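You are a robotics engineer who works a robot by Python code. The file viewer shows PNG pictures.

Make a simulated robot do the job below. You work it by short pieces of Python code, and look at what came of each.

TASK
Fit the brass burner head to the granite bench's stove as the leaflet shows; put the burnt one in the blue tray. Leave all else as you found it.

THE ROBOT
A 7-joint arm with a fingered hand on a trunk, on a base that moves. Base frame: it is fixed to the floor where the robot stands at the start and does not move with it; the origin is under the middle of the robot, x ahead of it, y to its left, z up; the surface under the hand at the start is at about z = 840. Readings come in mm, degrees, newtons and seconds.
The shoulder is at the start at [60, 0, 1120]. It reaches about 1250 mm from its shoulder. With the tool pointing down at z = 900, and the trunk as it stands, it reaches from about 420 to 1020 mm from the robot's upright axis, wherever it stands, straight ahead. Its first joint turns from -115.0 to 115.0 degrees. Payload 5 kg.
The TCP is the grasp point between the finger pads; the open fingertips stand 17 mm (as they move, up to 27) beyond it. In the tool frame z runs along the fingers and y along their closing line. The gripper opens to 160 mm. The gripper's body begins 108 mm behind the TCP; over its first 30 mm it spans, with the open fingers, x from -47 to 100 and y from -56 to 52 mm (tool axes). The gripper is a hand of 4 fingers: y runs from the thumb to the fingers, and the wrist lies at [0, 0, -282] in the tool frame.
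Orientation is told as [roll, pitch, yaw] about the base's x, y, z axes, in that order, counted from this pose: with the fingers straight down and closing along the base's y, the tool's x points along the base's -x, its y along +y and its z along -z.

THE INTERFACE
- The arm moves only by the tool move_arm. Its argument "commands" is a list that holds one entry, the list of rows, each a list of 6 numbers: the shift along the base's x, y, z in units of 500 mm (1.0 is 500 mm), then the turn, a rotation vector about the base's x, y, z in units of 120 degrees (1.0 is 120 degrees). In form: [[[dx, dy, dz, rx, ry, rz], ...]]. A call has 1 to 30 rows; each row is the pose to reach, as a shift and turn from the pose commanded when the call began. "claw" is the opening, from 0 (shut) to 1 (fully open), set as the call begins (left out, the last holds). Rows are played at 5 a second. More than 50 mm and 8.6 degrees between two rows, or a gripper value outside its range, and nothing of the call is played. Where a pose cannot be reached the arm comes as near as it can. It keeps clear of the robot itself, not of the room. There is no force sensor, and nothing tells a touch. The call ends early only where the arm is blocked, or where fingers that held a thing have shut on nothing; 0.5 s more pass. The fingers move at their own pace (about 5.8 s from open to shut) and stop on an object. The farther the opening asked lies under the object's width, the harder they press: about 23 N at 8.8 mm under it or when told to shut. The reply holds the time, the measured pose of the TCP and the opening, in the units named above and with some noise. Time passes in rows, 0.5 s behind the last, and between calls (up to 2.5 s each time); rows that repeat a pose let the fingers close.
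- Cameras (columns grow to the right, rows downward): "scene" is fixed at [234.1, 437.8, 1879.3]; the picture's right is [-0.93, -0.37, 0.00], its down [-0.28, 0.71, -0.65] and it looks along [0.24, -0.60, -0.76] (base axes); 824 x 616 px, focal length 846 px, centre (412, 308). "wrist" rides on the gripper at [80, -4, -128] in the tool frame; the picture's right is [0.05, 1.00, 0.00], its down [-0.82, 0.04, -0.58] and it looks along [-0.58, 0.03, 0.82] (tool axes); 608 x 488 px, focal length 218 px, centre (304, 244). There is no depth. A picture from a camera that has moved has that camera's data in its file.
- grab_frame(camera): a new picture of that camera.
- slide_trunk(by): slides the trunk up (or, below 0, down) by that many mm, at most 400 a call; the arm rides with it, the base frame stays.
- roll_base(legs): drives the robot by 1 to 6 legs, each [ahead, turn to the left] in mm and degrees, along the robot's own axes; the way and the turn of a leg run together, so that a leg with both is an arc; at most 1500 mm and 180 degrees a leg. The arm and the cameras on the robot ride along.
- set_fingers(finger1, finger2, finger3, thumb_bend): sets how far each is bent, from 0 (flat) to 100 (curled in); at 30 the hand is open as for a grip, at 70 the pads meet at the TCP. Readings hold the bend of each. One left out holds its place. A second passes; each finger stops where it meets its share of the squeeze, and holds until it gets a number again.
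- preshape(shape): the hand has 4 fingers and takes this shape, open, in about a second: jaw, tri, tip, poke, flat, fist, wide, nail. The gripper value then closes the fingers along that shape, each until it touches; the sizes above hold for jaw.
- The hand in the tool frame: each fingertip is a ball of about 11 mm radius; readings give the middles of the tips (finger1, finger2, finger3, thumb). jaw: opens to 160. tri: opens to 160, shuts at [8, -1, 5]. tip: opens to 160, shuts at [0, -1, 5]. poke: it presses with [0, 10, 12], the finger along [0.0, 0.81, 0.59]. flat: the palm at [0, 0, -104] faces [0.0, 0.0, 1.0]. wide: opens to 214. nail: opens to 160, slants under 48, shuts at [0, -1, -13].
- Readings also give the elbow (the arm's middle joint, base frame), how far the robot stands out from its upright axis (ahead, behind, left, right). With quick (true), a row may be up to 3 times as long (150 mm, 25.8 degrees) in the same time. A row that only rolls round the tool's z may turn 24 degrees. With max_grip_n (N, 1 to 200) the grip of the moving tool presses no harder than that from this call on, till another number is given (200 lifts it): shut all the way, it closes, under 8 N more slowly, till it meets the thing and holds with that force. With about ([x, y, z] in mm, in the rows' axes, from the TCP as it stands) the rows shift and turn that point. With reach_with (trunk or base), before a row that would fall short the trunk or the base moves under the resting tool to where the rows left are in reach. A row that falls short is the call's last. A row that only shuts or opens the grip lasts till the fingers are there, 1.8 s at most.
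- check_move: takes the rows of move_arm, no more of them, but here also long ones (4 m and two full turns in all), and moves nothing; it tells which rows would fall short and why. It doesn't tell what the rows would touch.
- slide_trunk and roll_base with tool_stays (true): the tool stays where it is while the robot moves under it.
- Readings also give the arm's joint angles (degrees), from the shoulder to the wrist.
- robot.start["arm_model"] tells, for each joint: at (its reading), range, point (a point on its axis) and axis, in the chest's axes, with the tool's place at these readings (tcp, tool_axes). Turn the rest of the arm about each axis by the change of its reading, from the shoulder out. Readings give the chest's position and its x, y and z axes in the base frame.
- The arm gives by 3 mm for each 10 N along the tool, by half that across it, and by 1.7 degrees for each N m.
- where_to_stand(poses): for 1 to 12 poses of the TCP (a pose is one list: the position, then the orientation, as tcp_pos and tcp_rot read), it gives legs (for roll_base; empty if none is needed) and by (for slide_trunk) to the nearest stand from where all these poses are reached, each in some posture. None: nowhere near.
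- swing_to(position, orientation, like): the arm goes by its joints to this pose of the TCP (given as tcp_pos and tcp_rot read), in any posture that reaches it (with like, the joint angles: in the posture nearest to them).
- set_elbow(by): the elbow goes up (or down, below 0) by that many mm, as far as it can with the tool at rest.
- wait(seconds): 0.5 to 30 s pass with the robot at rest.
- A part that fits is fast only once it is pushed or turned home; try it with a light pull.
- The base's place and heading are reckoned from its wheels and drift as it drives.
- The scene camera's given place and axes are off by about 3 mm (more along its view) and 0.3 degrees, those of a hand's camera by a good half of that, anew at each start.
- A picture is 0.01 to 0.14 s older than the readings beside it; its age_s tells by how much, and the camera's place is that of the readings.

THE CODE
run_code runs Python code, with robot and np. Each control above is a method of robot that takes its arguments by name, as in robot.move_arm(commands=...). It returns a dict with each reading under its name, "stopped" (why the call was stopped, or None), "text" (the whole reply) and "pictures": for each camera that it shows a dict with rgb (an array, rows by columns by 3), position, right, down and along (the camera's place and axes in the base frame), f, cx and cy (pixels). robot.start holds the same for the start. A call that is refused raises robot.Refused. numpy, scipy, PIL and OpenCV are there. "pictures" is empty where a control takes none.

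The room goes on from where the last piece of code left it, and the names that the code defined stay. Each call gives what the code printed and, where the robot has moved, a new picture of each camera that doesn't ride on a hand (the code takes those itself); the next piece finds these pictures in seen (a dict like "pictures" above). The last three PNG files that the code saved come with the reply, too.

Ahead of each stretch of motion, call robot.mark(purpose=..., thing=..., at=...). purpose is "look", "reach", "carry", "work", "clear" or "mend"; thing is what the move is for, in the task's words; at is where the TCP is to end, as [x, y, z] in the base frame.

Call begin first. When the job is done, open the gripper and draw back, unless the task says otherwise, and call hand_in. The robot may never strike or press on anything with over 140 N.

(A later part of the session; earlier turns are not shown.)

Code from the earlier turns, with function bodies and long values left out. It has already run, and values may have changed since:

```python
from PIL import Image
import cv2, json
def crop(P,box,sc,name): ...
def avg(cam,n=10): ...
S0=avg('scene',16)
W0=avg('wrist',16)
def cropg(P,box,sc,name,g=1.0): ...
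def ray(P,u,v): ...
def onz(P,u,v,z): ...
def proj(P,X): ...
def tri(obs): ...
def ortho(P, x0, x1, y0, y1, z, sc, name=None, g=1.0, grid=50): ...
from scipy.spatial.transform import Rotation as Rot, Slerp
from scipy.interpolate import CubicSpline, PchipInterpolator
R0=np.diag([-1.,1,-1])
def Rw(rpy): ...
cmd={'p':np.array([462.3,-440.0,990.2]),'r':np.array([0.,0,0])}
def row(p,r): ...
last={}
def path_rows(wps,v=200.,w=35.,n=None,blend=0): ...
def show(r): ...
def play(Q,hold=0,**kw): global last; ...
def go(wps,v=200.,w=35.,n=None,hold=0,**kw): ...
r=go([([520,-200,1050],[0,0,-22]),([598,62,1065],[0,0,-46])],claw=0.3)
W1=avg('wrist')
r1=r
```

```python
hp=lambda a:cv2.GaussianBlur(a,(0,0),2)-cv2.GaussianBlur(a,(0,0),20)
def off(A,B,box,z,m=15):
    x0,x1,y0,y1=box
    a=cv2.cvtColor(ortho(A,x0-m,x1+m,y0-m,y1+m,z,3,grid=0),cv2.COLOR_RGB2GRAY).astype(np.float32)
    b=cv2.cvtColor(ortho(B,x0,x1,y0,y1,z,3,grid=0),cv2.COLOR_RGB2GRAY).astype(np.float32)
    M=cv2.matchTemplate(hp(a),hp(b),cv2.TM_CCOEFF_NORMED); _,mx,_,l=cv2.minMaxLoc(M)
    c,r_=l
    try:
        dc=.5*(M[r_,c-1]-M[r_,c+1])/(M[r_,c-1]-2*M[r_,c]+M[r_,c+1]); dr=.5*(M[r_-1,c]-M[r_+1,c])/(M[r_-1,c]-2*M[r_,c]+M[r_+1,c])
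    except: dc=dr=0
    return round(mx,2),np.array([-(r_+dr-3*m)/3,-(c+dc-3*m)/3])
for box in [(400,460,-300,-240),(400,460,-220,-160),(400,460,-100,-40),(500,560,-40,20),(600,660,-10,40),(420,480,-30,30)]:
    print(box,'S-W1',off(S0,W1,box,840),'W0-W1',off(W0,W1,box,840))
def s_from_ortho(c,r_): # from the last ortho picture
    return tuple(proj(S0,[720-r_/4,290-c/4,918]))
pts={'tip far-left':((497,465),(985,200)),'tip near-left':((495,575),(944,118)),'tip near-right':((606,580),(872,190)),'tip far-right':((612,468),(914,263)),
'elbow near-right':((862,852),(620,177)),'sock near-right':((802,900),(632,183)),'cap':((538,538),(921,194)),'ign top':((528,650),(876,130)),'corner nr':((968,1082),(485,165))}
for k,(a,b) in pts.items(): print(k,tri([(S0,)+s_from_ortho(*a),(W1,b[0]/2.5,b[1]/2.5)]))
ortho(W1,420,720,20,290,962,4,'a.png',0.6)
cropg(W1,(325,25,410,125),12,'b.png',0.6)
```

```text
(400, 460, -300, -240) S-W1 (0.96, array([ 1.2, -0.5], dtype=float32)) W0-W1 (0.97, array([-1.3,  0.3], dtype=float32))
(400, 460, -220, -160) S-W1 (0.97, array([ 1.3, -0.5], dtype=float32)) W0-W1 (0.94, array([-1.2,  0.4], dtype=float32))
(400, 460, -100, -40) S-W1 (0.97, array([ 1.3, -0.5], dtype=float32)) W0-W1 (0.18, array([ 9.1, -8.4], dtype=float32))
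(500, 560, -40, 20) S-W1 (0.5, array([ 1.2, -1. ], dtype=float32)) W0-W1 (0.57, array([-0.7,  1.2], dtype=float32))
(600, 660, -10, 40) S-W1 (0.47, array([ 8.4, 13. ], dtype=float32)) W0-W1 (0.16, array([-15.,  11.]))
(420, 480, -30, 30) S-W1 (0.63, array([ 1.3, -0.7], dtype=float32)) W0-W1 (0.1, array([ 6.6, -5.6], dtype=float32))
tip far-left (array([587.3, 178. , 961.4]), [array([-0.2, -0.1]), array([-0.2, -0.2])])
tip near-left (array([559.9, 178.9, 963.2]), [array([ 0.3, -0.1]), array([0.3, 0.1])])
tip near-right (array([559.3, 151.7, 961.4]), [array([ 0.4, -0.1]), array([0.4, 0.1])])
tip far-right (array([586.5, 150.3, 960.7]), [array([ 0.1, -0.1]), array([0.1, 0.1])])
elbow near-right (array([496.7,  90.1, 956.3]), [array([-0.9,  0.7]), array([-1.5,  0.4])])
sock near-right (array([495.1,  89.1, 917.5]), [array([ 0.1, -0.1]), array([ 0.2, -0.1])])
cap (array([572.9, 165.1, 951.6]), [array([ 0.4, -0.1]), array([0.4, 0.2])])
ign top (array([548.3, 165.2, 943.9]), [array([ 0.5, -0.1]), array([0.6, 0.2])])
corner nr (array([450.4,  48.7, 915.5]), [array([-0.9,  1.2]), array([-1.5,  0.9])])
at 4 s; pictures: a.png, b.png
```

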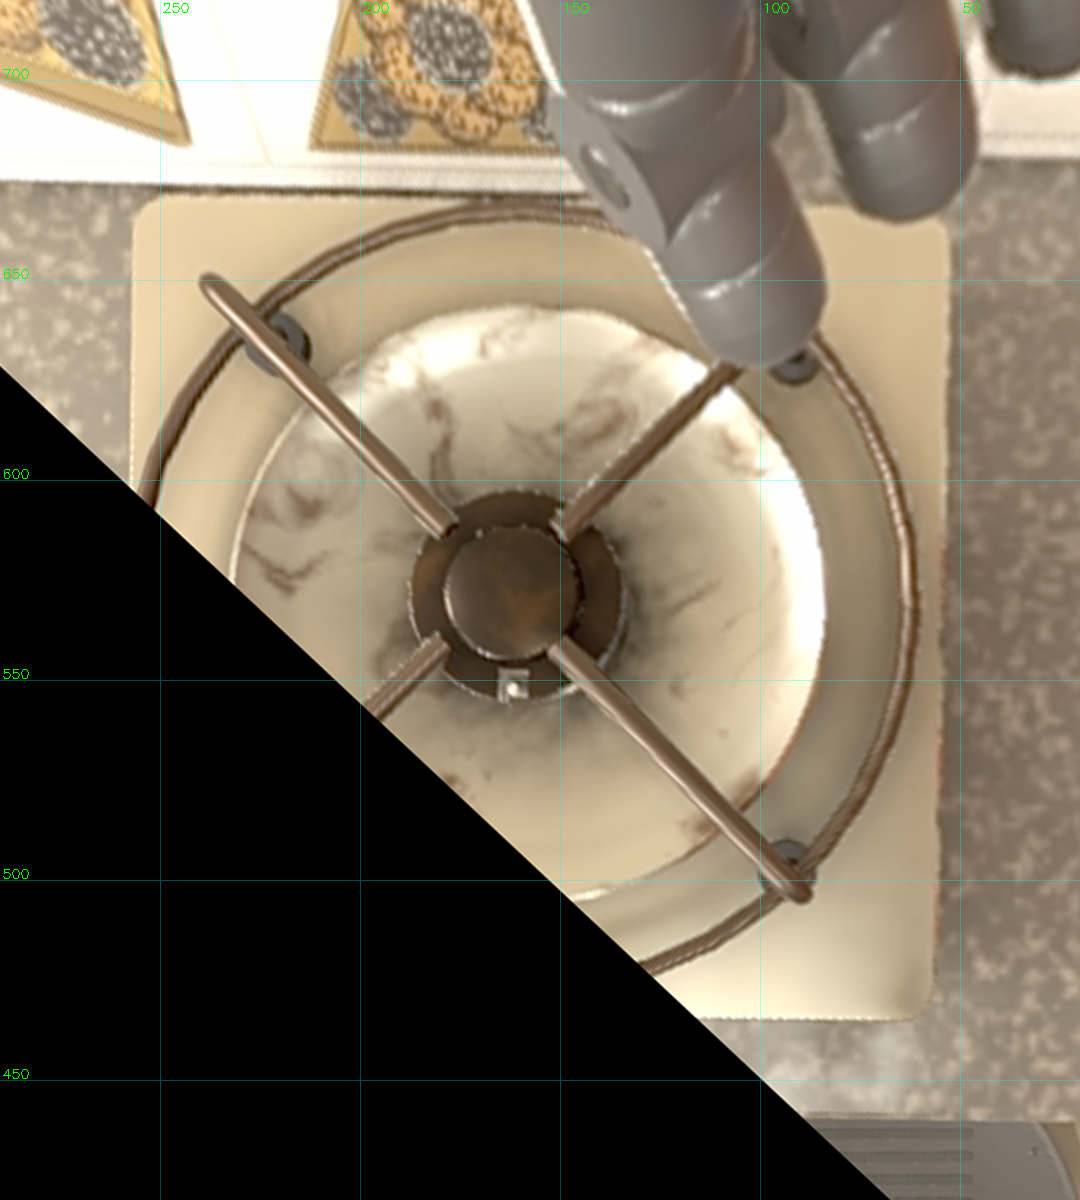

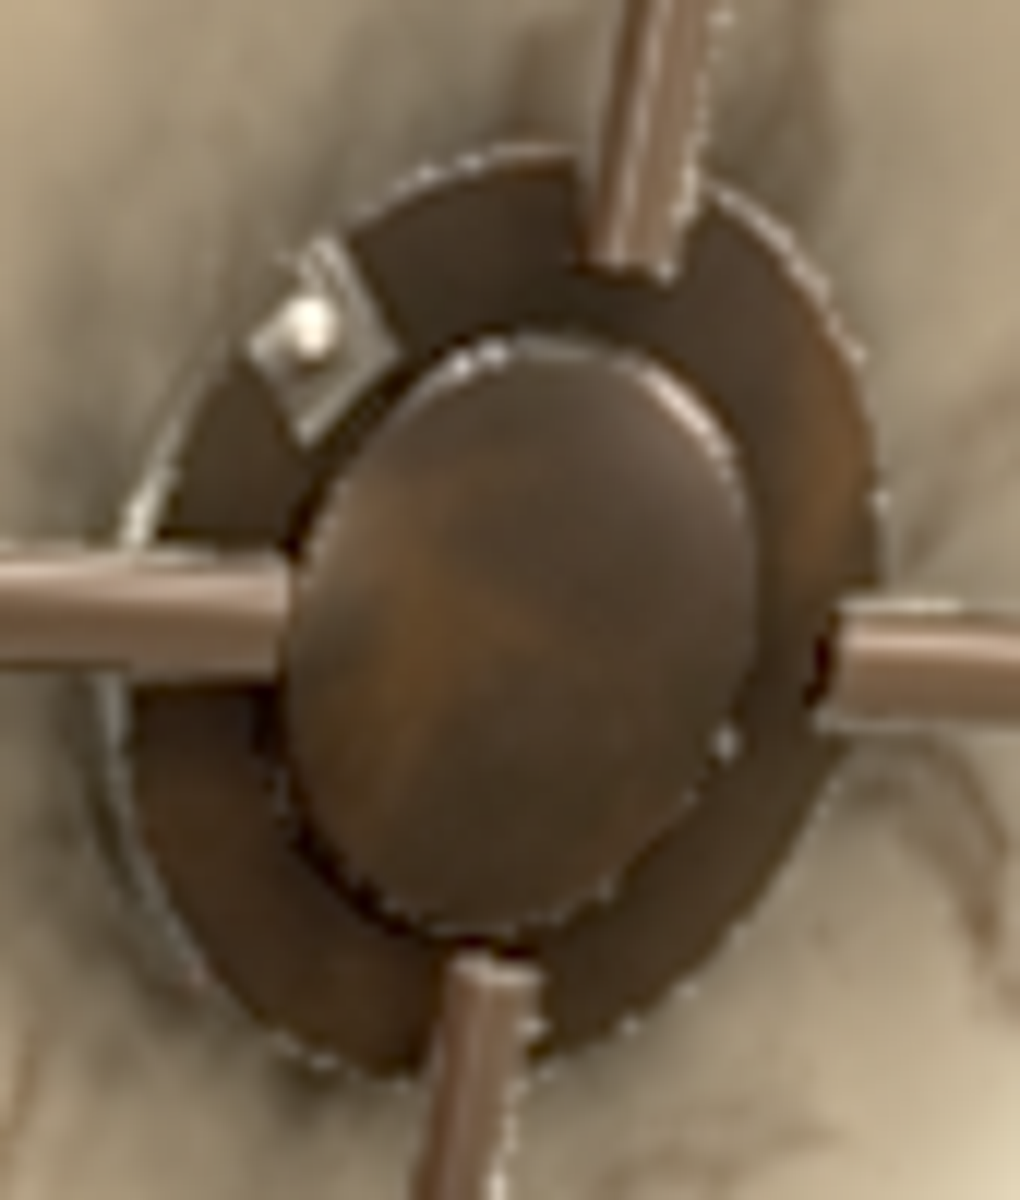

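```python
def toolR(rpy): return Rw(rpy).as_matrix()@R0
def circ(c,r,n=72,R=np.eye(3)):
    t=np.linspace(0,2*np.pi,n+1); return np.array(c)+(R@np.stack([r*np.cos(t),r*np.sin(t),0*t])).T
def ball(P,c,r):
    d=c-P['position'];L=np.linalg.norm(d);d/=L;a=np.cross(d,[1,.2,.1]);a/=np.linalg.norm(a);b=np.cross(d,a)
    return circ(c-d*r*r/L,r*np.sqrt(1-r*r/L/L),R=np.stack([a,b,d],1))
def over(P,lines,box,sc,name,g=0.7,col=(0,255,0)):
    im=np.array(cropg(P,box,sc,None,g))
    for L in lines:
        uv=(proj(P,np.array(L,float))-box[:2])*sc-.5
        cv2.polylines(im,[np.int32(uv*16)],False,col,1,cv2.LINE_AA,4)
    if name: Image.fromarray(im).save(name)
    return im
def grate(c,yaw,R=None,Rr=108,zr=-24,zf=-46):
    if R is None: R=np.eye(3)
    R=R@Rot.from_euler('z',yaw,degrees=True).as_matrix()
    L=[circ([0,0,zr],Rr)]
    for a in (45,135,225,315):
        u=np.array([np.cos(np.radians(a)),np.sin(np.radians(a)),0])
        L.append(np.array([u*19.5,u*Rr,u*Rr+[0,0,zf]]))
    return [np.array(c)+l@R.T for l in L]
def tipsW(r): return np.array(r['tcp_pos'])+np.array(r['fingertips'])@toolR(r['tcp_rot']).T
G=grate([573.2,164.8,960],-1.2)
over(W1,G+[ball(W1,t,11) for t in tipsW(r1)],(200,0,540,290),4.5,'a.png')
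over(S0,G,(110,480,340,616),6,'b.png')
```

```text
at 4 s; pictures: a.png, b.png
```

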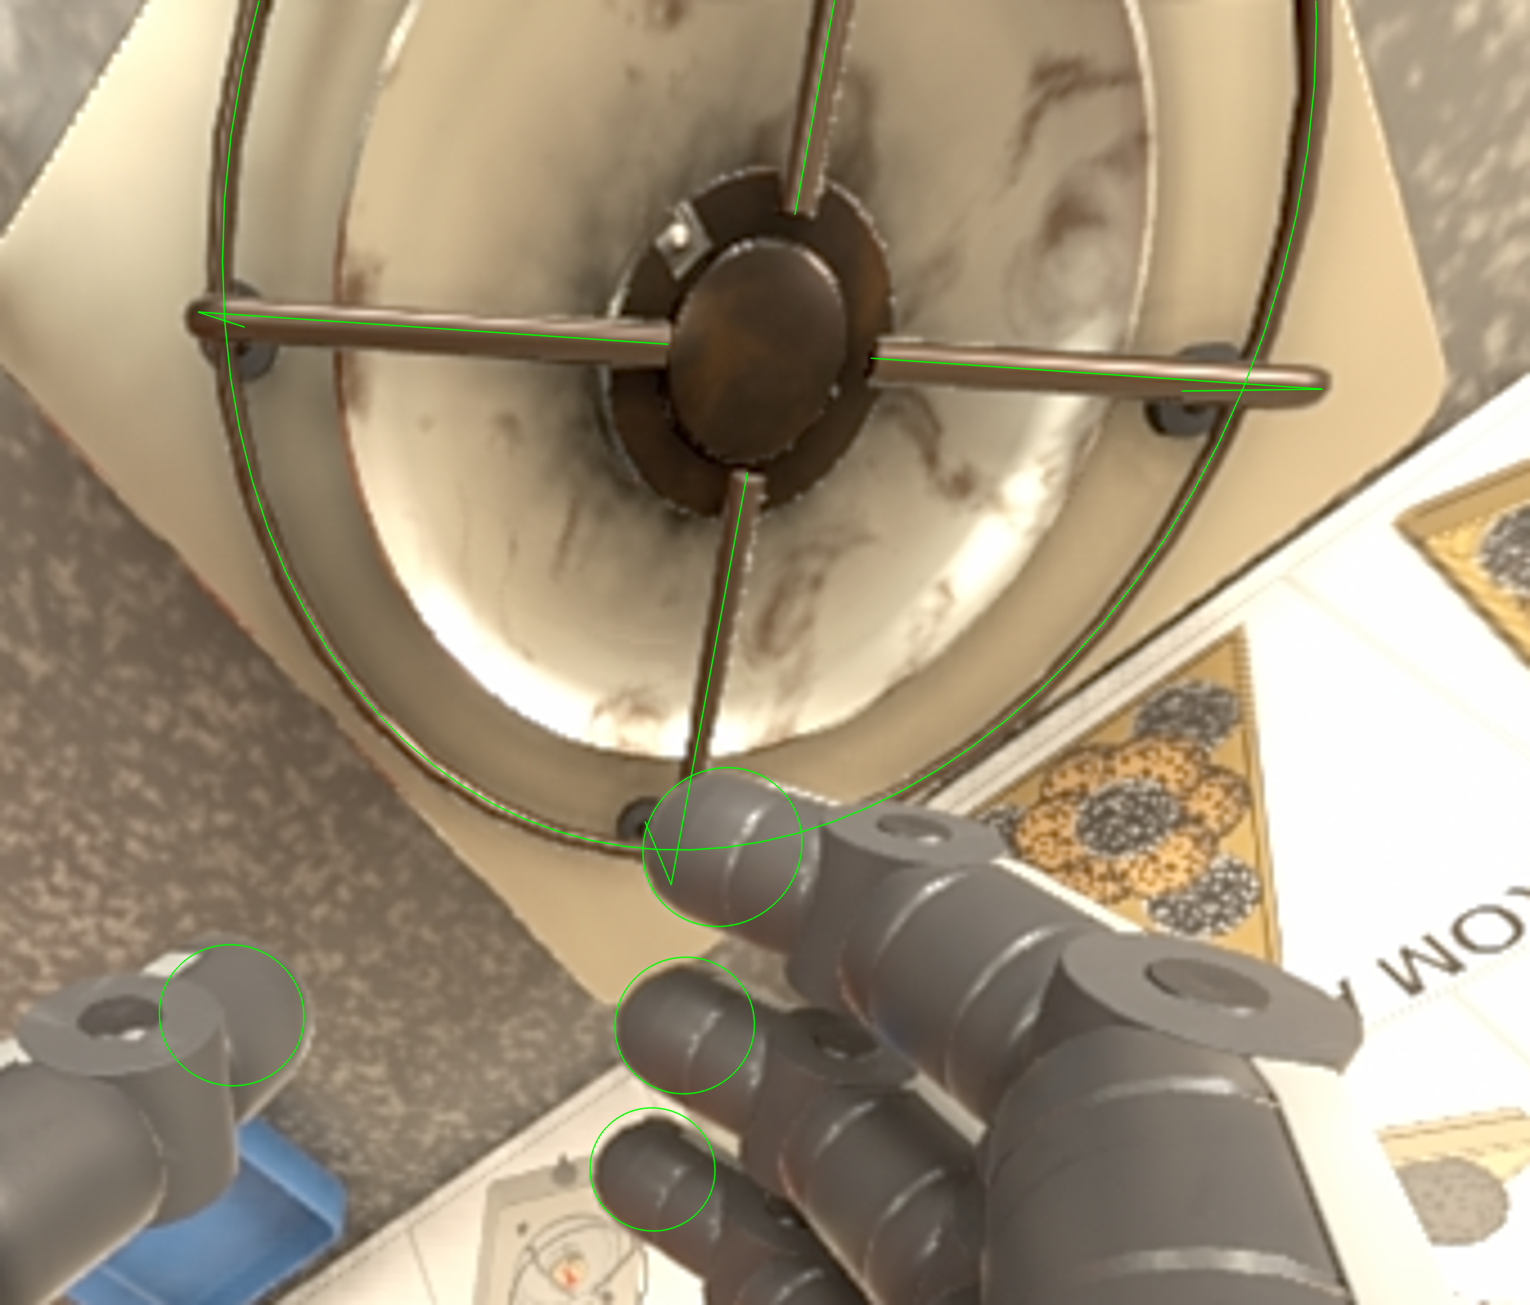

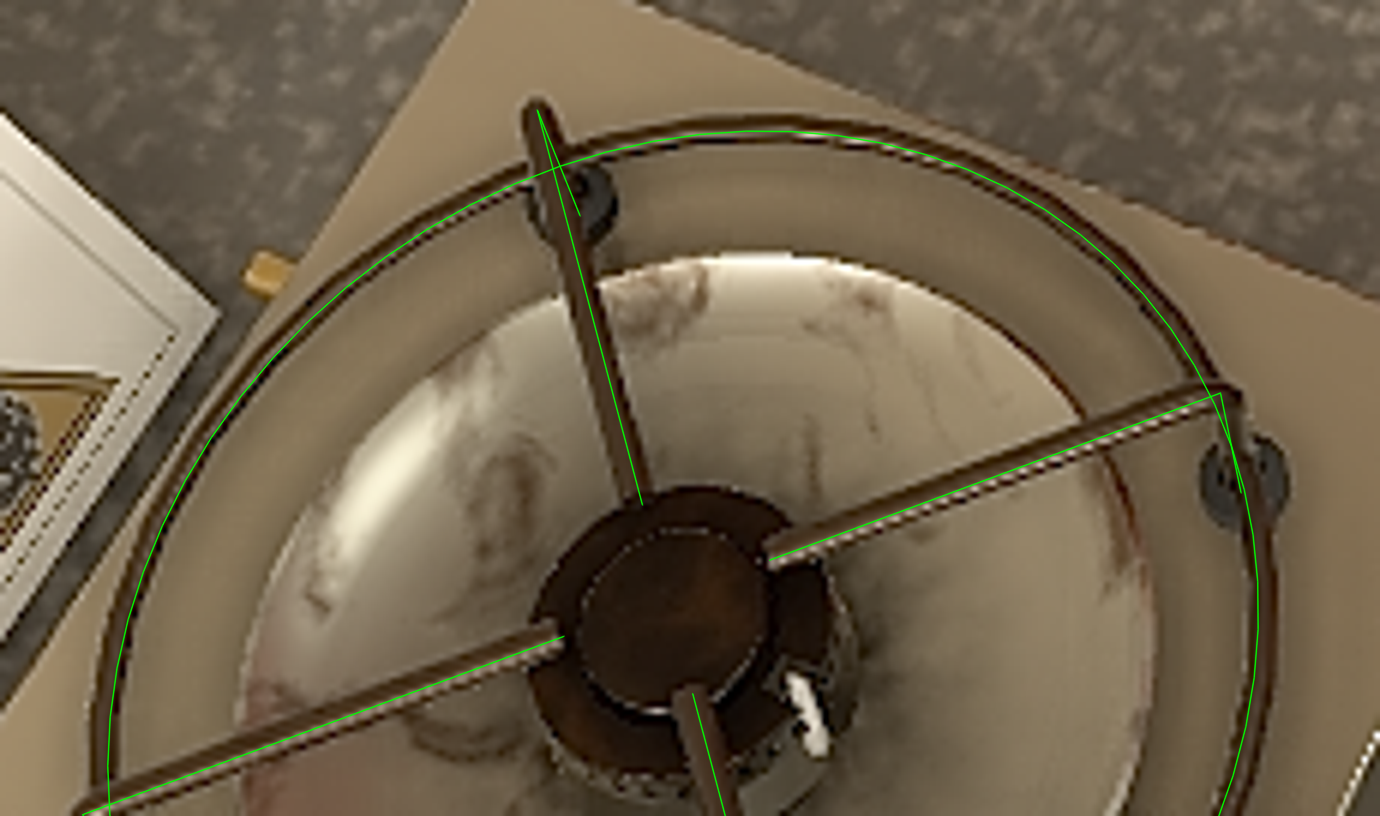

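```python
r=go([([612,116,1025],[0,-2,-46]),([614.6,124,990],[0,-2,-46])],v=130,claw=0.2)
W2=avg('wrist'); S2=avg('scene'); r2=r
G=grate([573.6,165,960.5],-1.1,Rr=108.5)
over(W2,G+[ball(W2,t,11) for t in tipsW(r2)],(80,0,540,320),3.3,'a.png')
```

```text
{'stopped': None, 'time_s': 5.7, 'tcp_pos': [615.4, 125.6, 992.2], 'tcp_rot': [0.0, -2.1, -46.1], 'grip_width': 33.9, 'bend': [62.0, 62.0, 62.0, 61.0], 'fingertips': [[30.8, 26.3, 6.6], [0.2, 26.8, 6.0], [-30.3, 26.6, 6.4], [0.8, -28.5, 4.3]], 'joint angles': [15.6, 23.5, 35.2, 116.0, -21.5, 45.4, -11.5]}
at 6 s; pictures: scene, a.png
```

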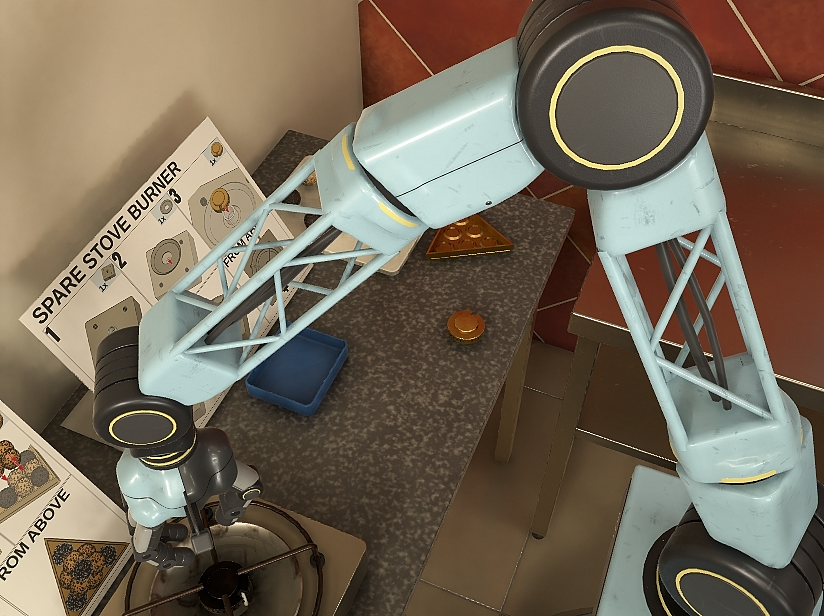

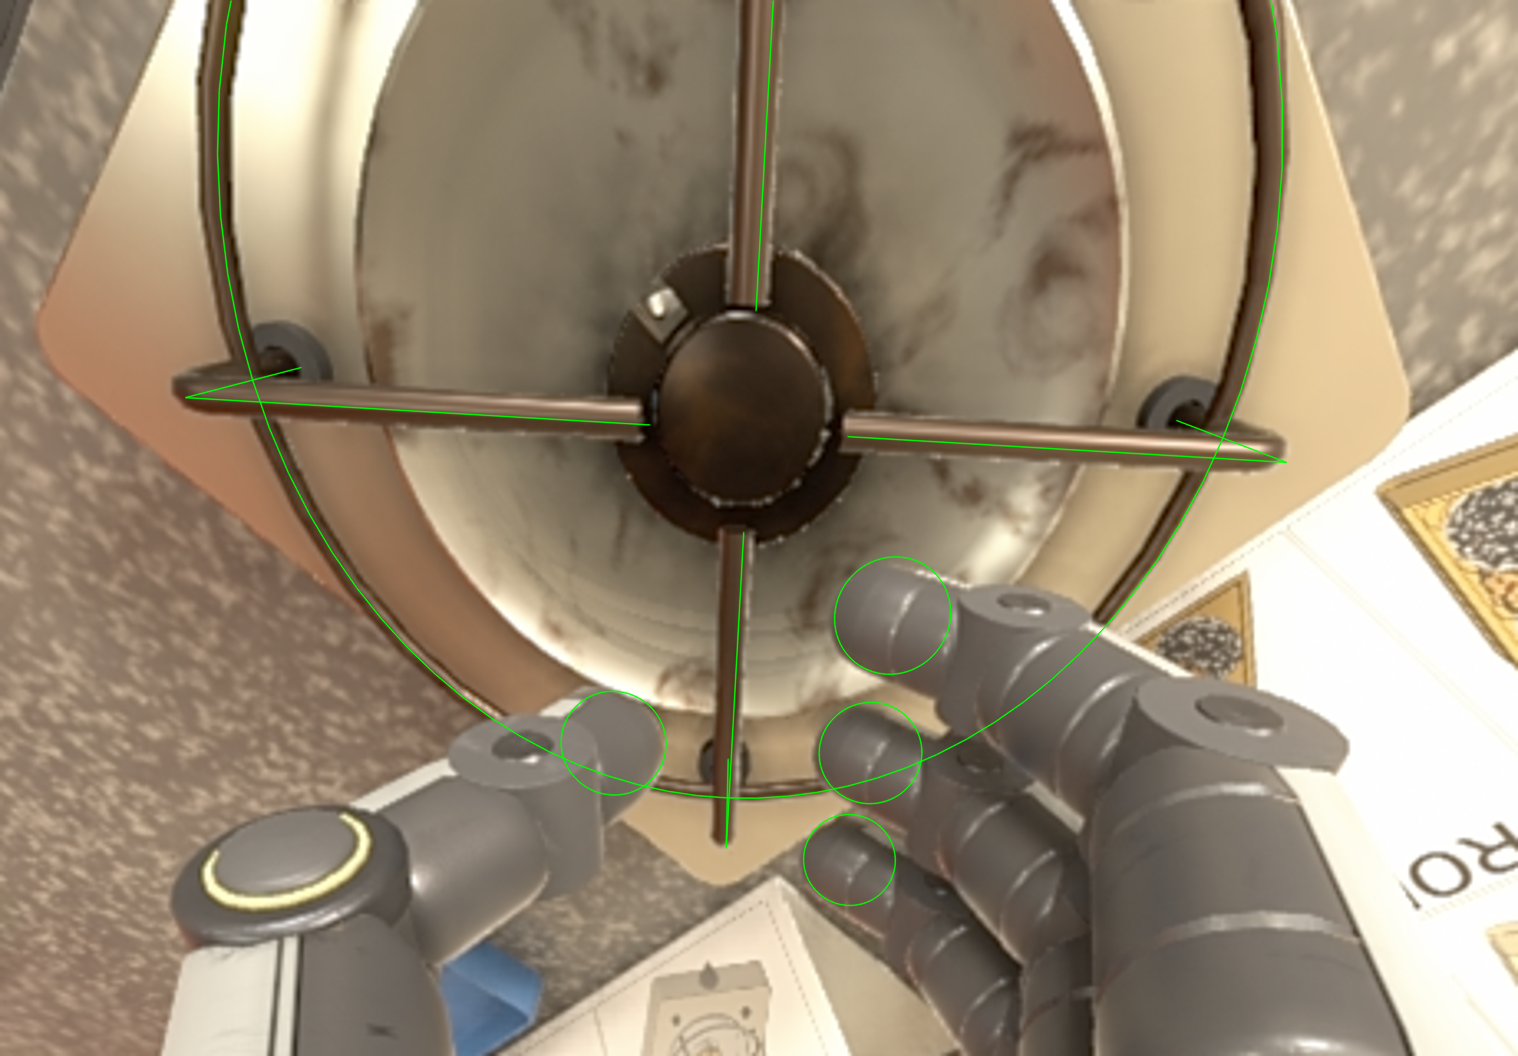

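```python
g=robot.grab_frame(camera='wrist'); print([k for k in g])
def camR(P): return np.stack([P['right'],P['down'],P['along']],1)
for P,r in ((W0,robot.start),(W1,r1),(W2,r2)):
    R=toolR(r['tcp_rot']); print(np.round(R.T@(P['position']-r['tcp_pos']),2).tolist(), np.round(R.T@camR(P),4).tolist())
CT=np.mean([toolR(r['tcp_rot']).T@(P['position']-r['tcp_pos']) for P,r in ((W0,robot.start),(W1,r1),(W2,r2))],0)
CR=Rot.from_matrix([toolR(r['tcp_rot']).T@camR(P) for P,r in ((W0,robot.start),(W1,r1),(W2,r2))]).mean().as_matrix()
def tcp_of(P):
    R=camR(P)@CR.T; return P['position']-R@CT, Rot.from_matrix(R@R0).as_euler('xyz',degrees=True)
W2b=avg('wrist'); print(W2['position'],W2b['position'],tcp_of(W2b))
print([robot.grab_frame(camera='wrist')['pictures']['wrist']['position'] for i in range(4)])
over(W2b,G,(80,0,540,320),3.3,'a.png')
```

```text
['stopped', 'text', 'taken', 'pictures']
[80.1, -5.6, -129.2] [[0.0508, -0.8148, -0.5774], [0.9987, 0.0411, 0.0299], [-0.0006, -0.5782, 0.8159]]
[80.18, -4.69, -130.02] [[0.0505, -0.8155, -0.5765], [0.9987, 0.0406, 0.0303], [-0.0012, -0.5773, 0.8165]]
[80.3, -6.23, -128.73] [[0.0529, -0.8145, -0.5777], [0.9985, 0.0422, 0.0319], [-0.0016, -0.5786, 0.8156]]
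[ 552.   182.5 1117.9] [ 552.   182.5 1117.9] (array([615. , 125.2, 991.7]), array([  0. ,  -2.1, -46. ]))
[array([ 552. ,  182.5, 1117.9]), array([ 552. ,  182.5, 1117.9]), array([ 552. ,  182.5, 1117.9]), array([ 552. ,  182.5, 1117.9])]
at 6 s; pictures: a.png
```

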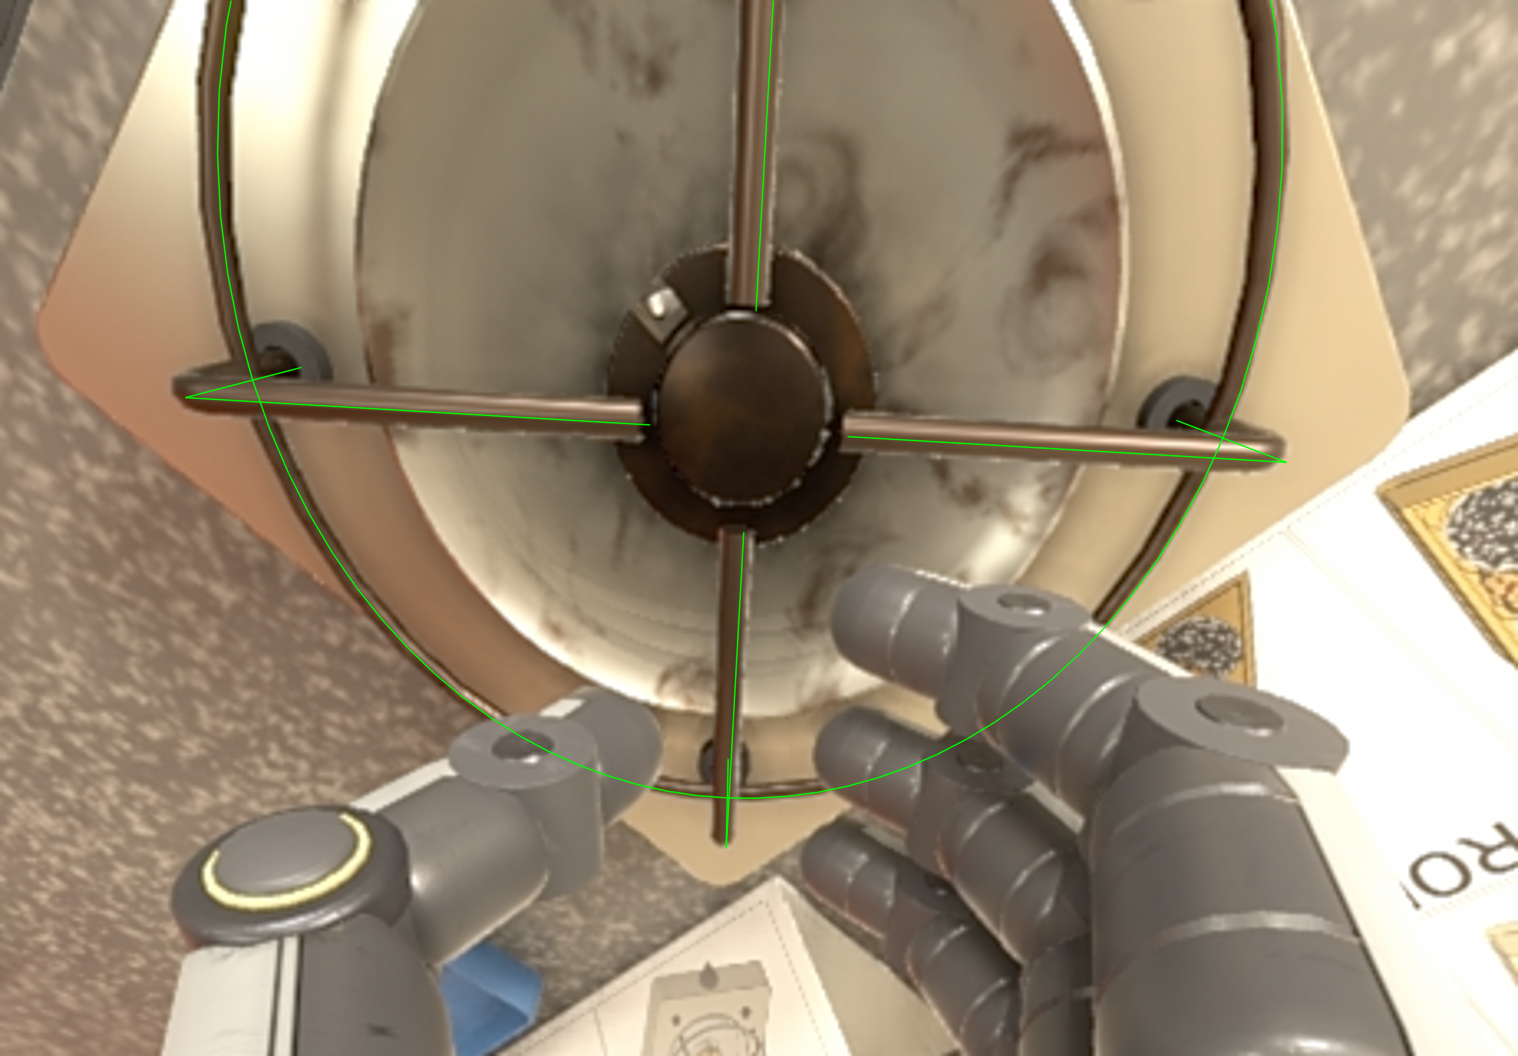

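```python
from scipy.optimize import least_squares
from scipy.ndimage import map_coordinates
def gsamples(Rr,zr):
    X=[];T=[];rad=[]
    for a in np.radians([45,135,225,315]):
        u=np.array([np.cos(a),np.sin(a),0])
        for s in np.arange(38,102,4): X.append(u*s);T.append(u);rad.append(3.)
    for d in np.arange(0,360,3):
        if abs((d%90)-45)<10: continue
        a=np.radians(d); X.append([Rr*np.cos(a),Rr*np.sin(a),zr]);T.append([-np.sin(a),np.cos(a),0]);rad.append(2.5)
    return np.array(X),np.array(T),np.array(rad)
def gworld(p,Rr,zr):
    X,T,rad=gsamples(Rr,zr); R=Rw(p[3:6]).as_matrix(); return p[:3]+X@R.T,T@R.T,rad
def findrods(P,X,T,rad,search=4,thr=10):
    g=P['fl'][...,1]; uv=proj(P,X); t=proj(P,X+T)-uv; t/=np.linalg.norm(t,axis=1)[:,None]; n=np.stack([-t[:,1],t[:,0]],1)
    out=[]
    for i in range(len(X)):
        d=X[i]-P['position']
        if d@P['along']<20: continue
        s=np.cross(d,T[i]); s/=np.linalg.norm(s); hw=abs((proj(P,X[i]+s*rad[i])-uv[i])@n[i])
        m=hw+search+2
        if not(m<uv[i,0]<g.shape[1]-m and 3<uv[i,1]<g.shape[0]-3): continue
        o=np.arange(-search,search+.01,.1)
        f=lambda q:map_coordinates(g,[uv[i,1]-.5+n[i,1]*q,uv[i,0]-.5+n[i,0]*q],order=1,mode='nearest')
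        e1=f(o-hw-.7)-f(o-hw+.7); e2=f(o+hw+.7)-f(o+hw-.7); sc=np.sqrt(np.clip(e1,0,None)*np.clip(e2,0,None)); k=sc.argmax()
        if sc[k]>thr and 0<k<len(o)-1: out.append((i,uv[i]+n[i]*o[k],n[i]))
    return np.array([a[0] for a in out]),np.array([a[1] for a in out]),np.array([a[2] for a in out])
views=[S0,W1,W2]
q=np.r_[573.3,165,959.5,0,0,-1.1,108.8,-24.5,np.zeros(9)]
for it in range(3):
    X,T,rad=gworld(q,q[6],q[7]); obs=[findrods(P,X+q[8+3*j:11+3*j],T,rad,4 if it==0 else 2.5) for j,P in enumerate(views)]
    def res(q):
        X,_,_=gworld(q,q[6],q[7]); o=[((proj(P,X[i]+q[8+3*j:11+3*j])-uv)*n).sum(1)/.5 for j,(P,(i,uv,n)) in enumerate(zip(views,obs))]
        return np.concatenate(o+[q[8:11]/3,q[11:]/.6,q[3:5]/.05])
    s=least_squares(res,q,loss='soft_l1'); q=s.x
print(np.round(q,2).tolist(),[len(o[0]) for o in obs],np.median(abs(s.fun))*.5)
```

```text
[573.27, 164.2, 958.85, 0.09, -0.03, -0.99, 109.38, -25.87, 0.79, 0.27, -0.17, 1.01, -0.16, 0.13, -1.32, 0.15, -0.12] [99, 92, 79] 0.1893177326339838
at 6 s; pictures: none, as the robot has not moved
```

```python
GC=np.array([573.0,164.2,958.85]); 
r=go([([614.7,121.2,962.5],[0,-2,-46])],n=4)
W3=avg('wrist',6); r3=r
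r=go([(cmd['p'],cmd['r'])],n=1,claw=0.0)
W4=avg('wrist',6); r4=r
def fitgrate(Ps,p0,search=(5,2.5,2),offs=None):
    p=np.array(p0,float)
    if offs is None: offs=[np.zeros(3)]*len(Ps)
    for se in search:
        X,T,rad=gworld(p,109.4,-25.9); obs=[findrods(P,X+o,T,rad,se) for P,o in zip(Ps,offs)]
        def res(p):
            X,_,_=gworld(p,109.4,-25.9)
            return np.concatenate([((proj(P,X[i]+o)-uv)*n).sum(1)/.5 for P,o,(i,uv,n) in zip(Ps,offs,obs)])
        s=least_squares(res,p,loss='cauchy'); p=s.x
    print('fit',np.round(p,2).tolist(),[len(o[0]) for o in obs],round(np.median(abs(s.fun))*.5,2)); return p
def Gl(p,zf=-46): return grate(p[:3],0,Rw(p[3:6]).as_matrix(),109.4,-25.9,zf)
p3=fitgrate([W3],np.r_[GC,0,0,-1]); p4=fitgrate([W4],p3)
print(tipsW(r4),tcp_of(W4))
over(W4,Gl(p4)+[ball(W4,t,11) for t in tipsW(r4)],(60,0,560,320),3,'a.png')
```

```text
{'stopped': None, 'time_s': 7.0, 'tcp_pos': [614.8, 122.7, 962.6], 'tcp_rot': [0.1, -2.0, -46.1], 'grip_width': 34.1, 'bend': [62.0, 62.0, 62.0, 61.0], 'fingertips': [[30.8, 26.3, 6.6], [0.2, 26.8, 6.0], [-30.3, 26.6, 6.4], [0.8, -28.5, 4.3]], 'joint angles': [14.4, 25.8, 33.5, 117.0, -23.6, 42.6, -10.0]}
{'stopped': None, 'time_s': 9.3, 'tcp_pos': [614.4, 121.6, 962.4], 'tcp_rot': [0.1, -2.0, -46.1], 'grip_width': 3.5, 'bend': [70.0, 70.0, 70.0, 68.0], 'fingertips': [[30.1, 10.0, 5.5], [0.0, 9.6, 5.7], [-30.3, 9.2, 6.0], [0.5, -14.0, 3.1]], 'joint angles': [14.3, 25.8, 33.4, 117.0, -23.7, 42.5, -9.9]}
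fit [573.47, 164.58, 956.94, -0.01, 0.07, -0.98] [76] 0.18
fit [572.67, 163.8, 957.16, 0.19, -0.06, -1.2] [79] 0.19
[[600.9 150.1 955.9]
 [621.5 128.1 956.7]
 [642.2 106.  957.5]
 [604.  112.2 959.3]] (array([616.1, 122.7, 961.4]), array([  0. ,  -2.1, -46. ]))
at 9 s; pictures: scene, a.png
```

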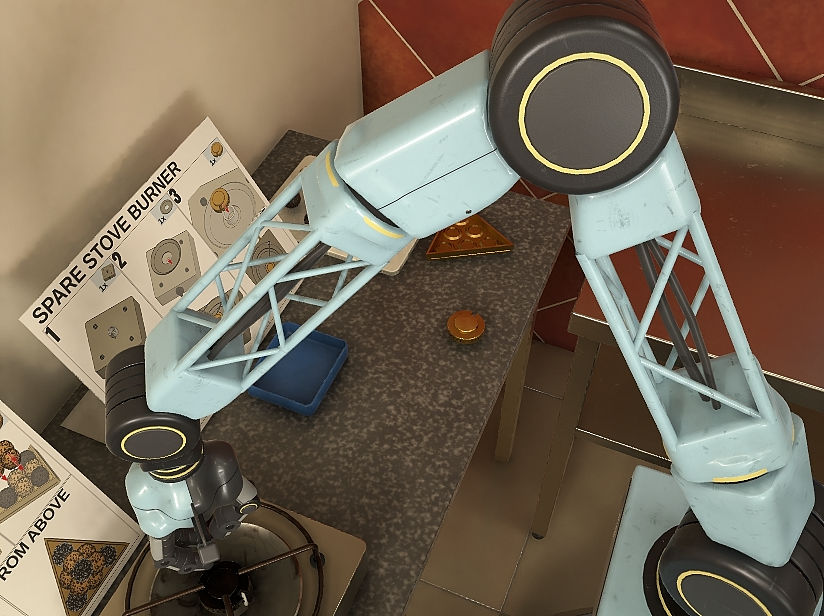

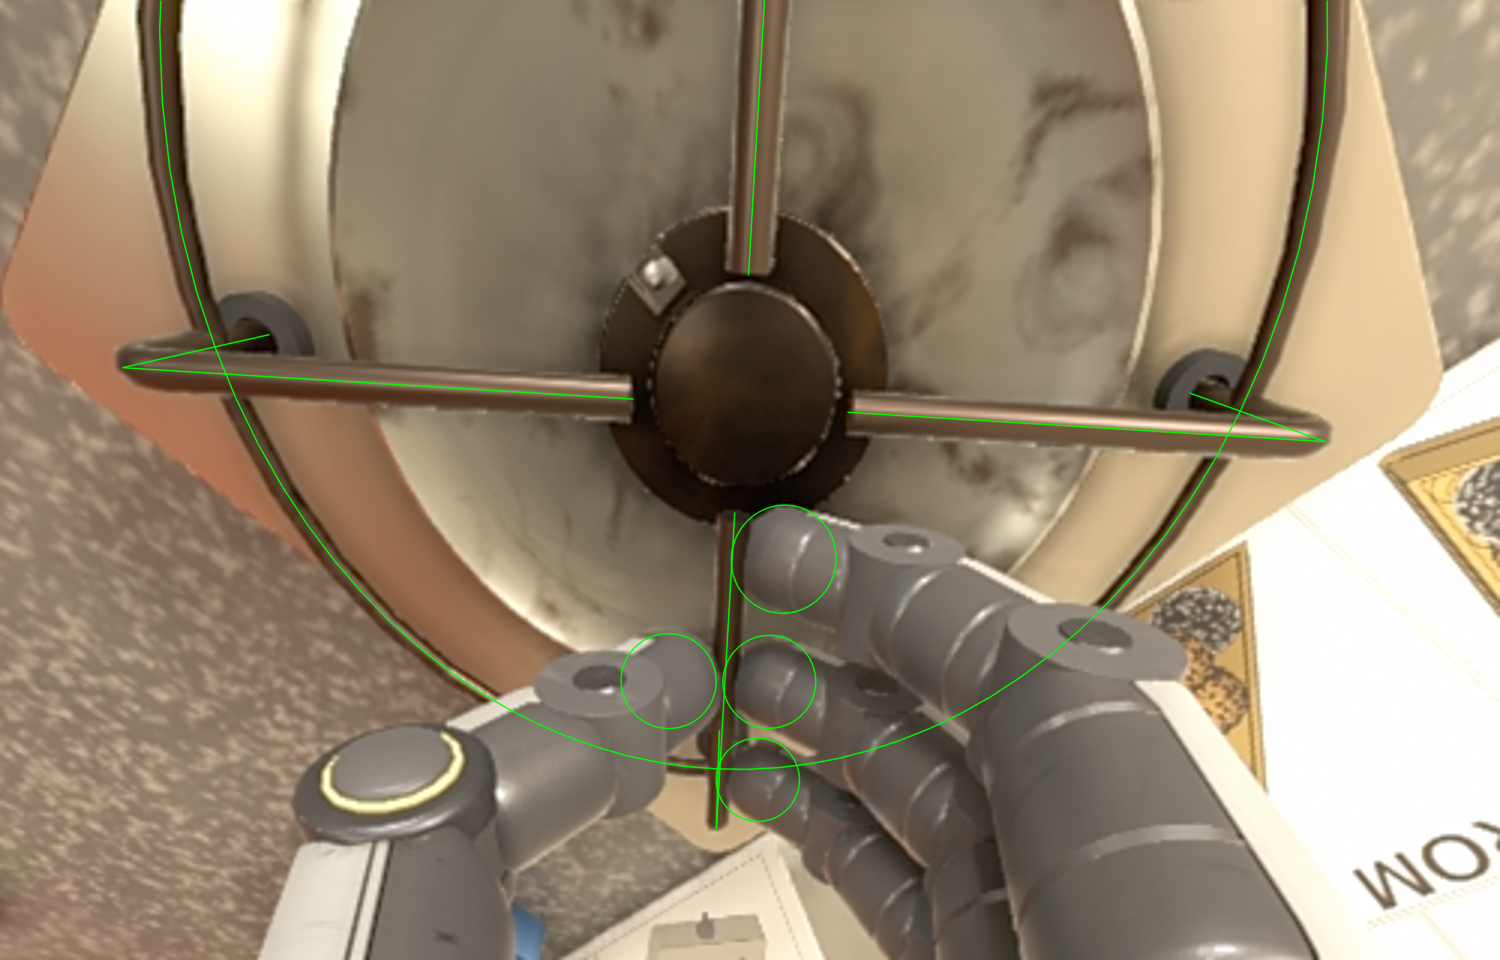

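```python
Pg=cmd['p'].copy(); Rg=cmd['r'].copy()
robot.mark(purpose='carry',thing='pan support, to the free bench beside the stove',at=[540,-160,892])
r=go([(Pg+[0,0,50],Rg)],v=60)
W5=avg('wrist',6); S5=avg('scene',6); r5=r
def carried(p,A,B):
    # pose p seen with camera A, rigidly moved to camera B
    M=camR(B)@camR(A).T
    return np.r_[B['position']+M@(p[:3]-A['position']),Rot.from_matrix(M@Rw(p[3:6]).as_matrix()).as_euler('xyz',degrees=True)]
e=carried(p4,W4,W5); print(e)
p5=fitgrate([W5],e,(9,5,2.5,2))
over(W5,Gl(p5),(60,0,560,320),3,'a.png')
```

```text
{'stopped': None, 'time_s': 11.2, 'tcp_pos': [614.4, 121.8, 1013.5], 'tcp_rot': [0.2, -2.0, -46.1], 'grip_width': 3.4, 'bend': [71.0, 70.0, 71.0, 68.0], 'fingertips': [[29.5, 7.5, 4.4], [0.2, 10.5, 6.8], [-29.8, 7.6, 5.9], [0.5, -14.0, 3.1]], 'joint angles': [16.6, 21.7, 35.7, 115.1, -19.4, 47.7, -13.6]}
[ 572.7  163.9 1009.9    0.3    0.1   -1.3]
fit [571.82, 163.17, 1007.06, -2.22, -3.88, 0.59] [58] 0.3
at 11 s; pictures: scene, a.png
```

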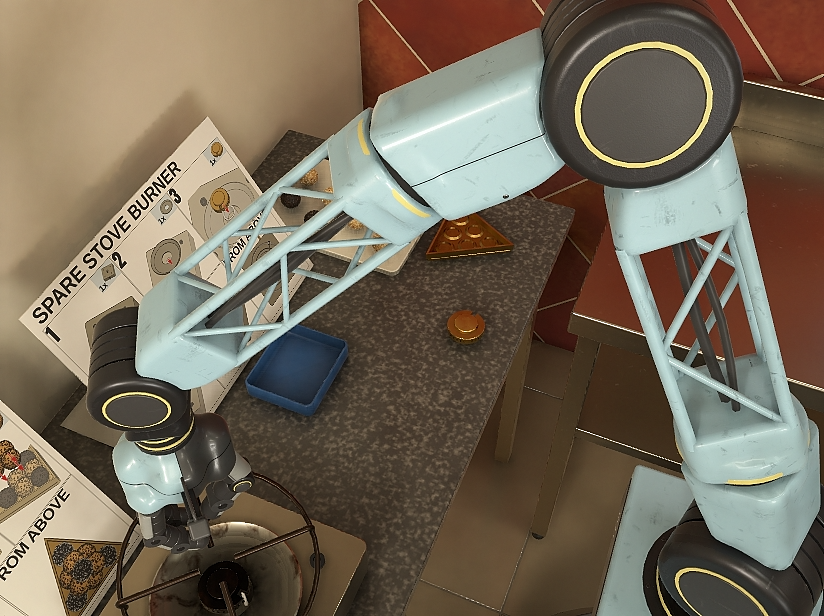

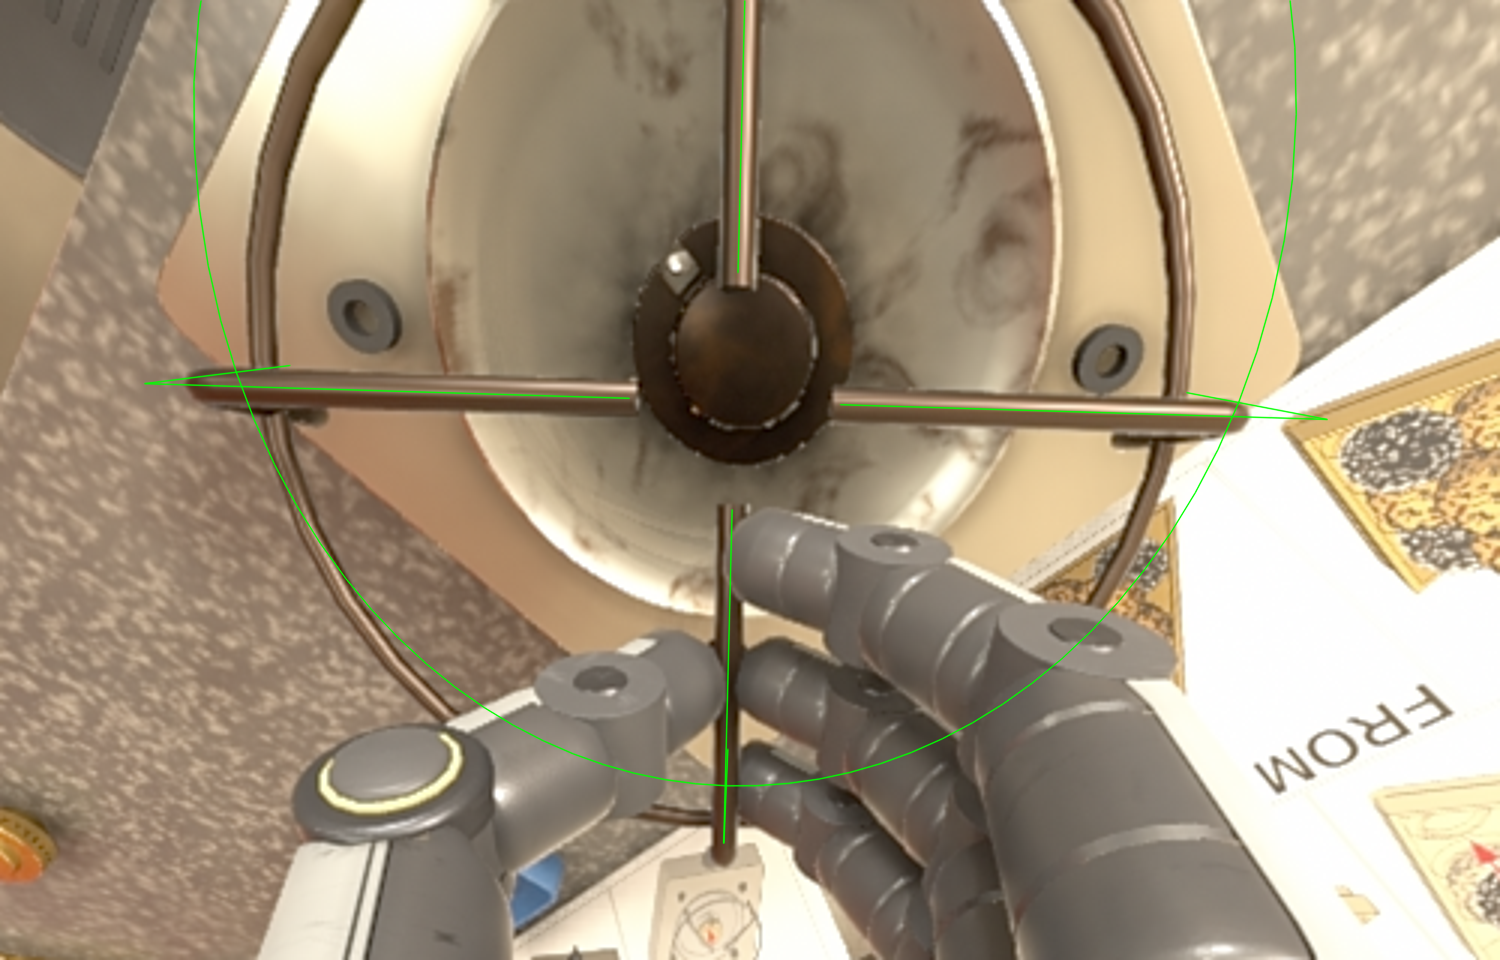

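```python
piv=(tipsW(r5)[1]+tipsW(r5)[3])/2; ax=toolR(r5['tcp_rot'])[:,1]
def rotabout(p,piv,rv):
    M=Rot.from_rotvec(np.radians(rv)); return np.r_[piv+M.apply(p[:3]-piv),(M*Rw(p[3:6])).as_euler('xyz',degrees=True)]
for a in (-12,-15,-18):
    p5=fitgrate([W5,S5],rotabout(e,piv,ax*a),(7,4,2.5,2))
print([l[-1] for l in Gl(p5)[1:]])
over(W5,Gl(p5),(60,0,560,320),3,'a.png');over(S5,Gl(p5),(90,430,380,616),5,'b.png')
print(r5['text'])
```

```text
fit [573.94, 161.19, 991.4, -13.74, -11.66, 1.62] [91, 79] 0.21
fit [573.94, 161.19, 991.4, -13.73, -11.66, 1.61] [92, 79] 0.21
fit [573.93, 161.19, 991.39, -13.73, -11.66, 1.62] [91, 79] 0.22
[array([660.6, 227.9, 945.3]), array([509.1, 223.6, 914. ]), array([506. ,  73.2, 950. ]), array([657.4,  77.4, 981.2])]
time_s: 11.2
tcp_pos: [614.4, 121.8, 1013.5]
tcp_rot: [0.2, -2.0, -46.1]
grip_width: 3.4
shape: jaw
bend: [71.0, 70.0, 71.0, 68.0]
fingertips: [[29.5, 7.5, 4.4], [0.2, 10.5, 6.8], [-29.8, 7.6, 5.9], [0.5, -14.0, 3.1]]
joint angles: [16.6, 21.7, 35.7, 115.1, -19.4, 47.7, -13.6]
elbow: [274.4, -39.7, 1571.0]
joints allow a turn about the tool's z of: [260.0, -200.0]
trunk travel left (down, up): [-475.0, 515.0]
robot x, y, heading: [-1.9, -0.9, -0.3]
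stands out: [688.0, 310.0, 350.0, 350.0]
chest position: [-1.1, 0.4, 1119.3]
chest axes: [[1.0, 0.0, 0.0], [0.0, 1.0, -0.0002], [0.0, 0.0002, 1.0]]
at 11 s; pictures: a.png, b.png
```

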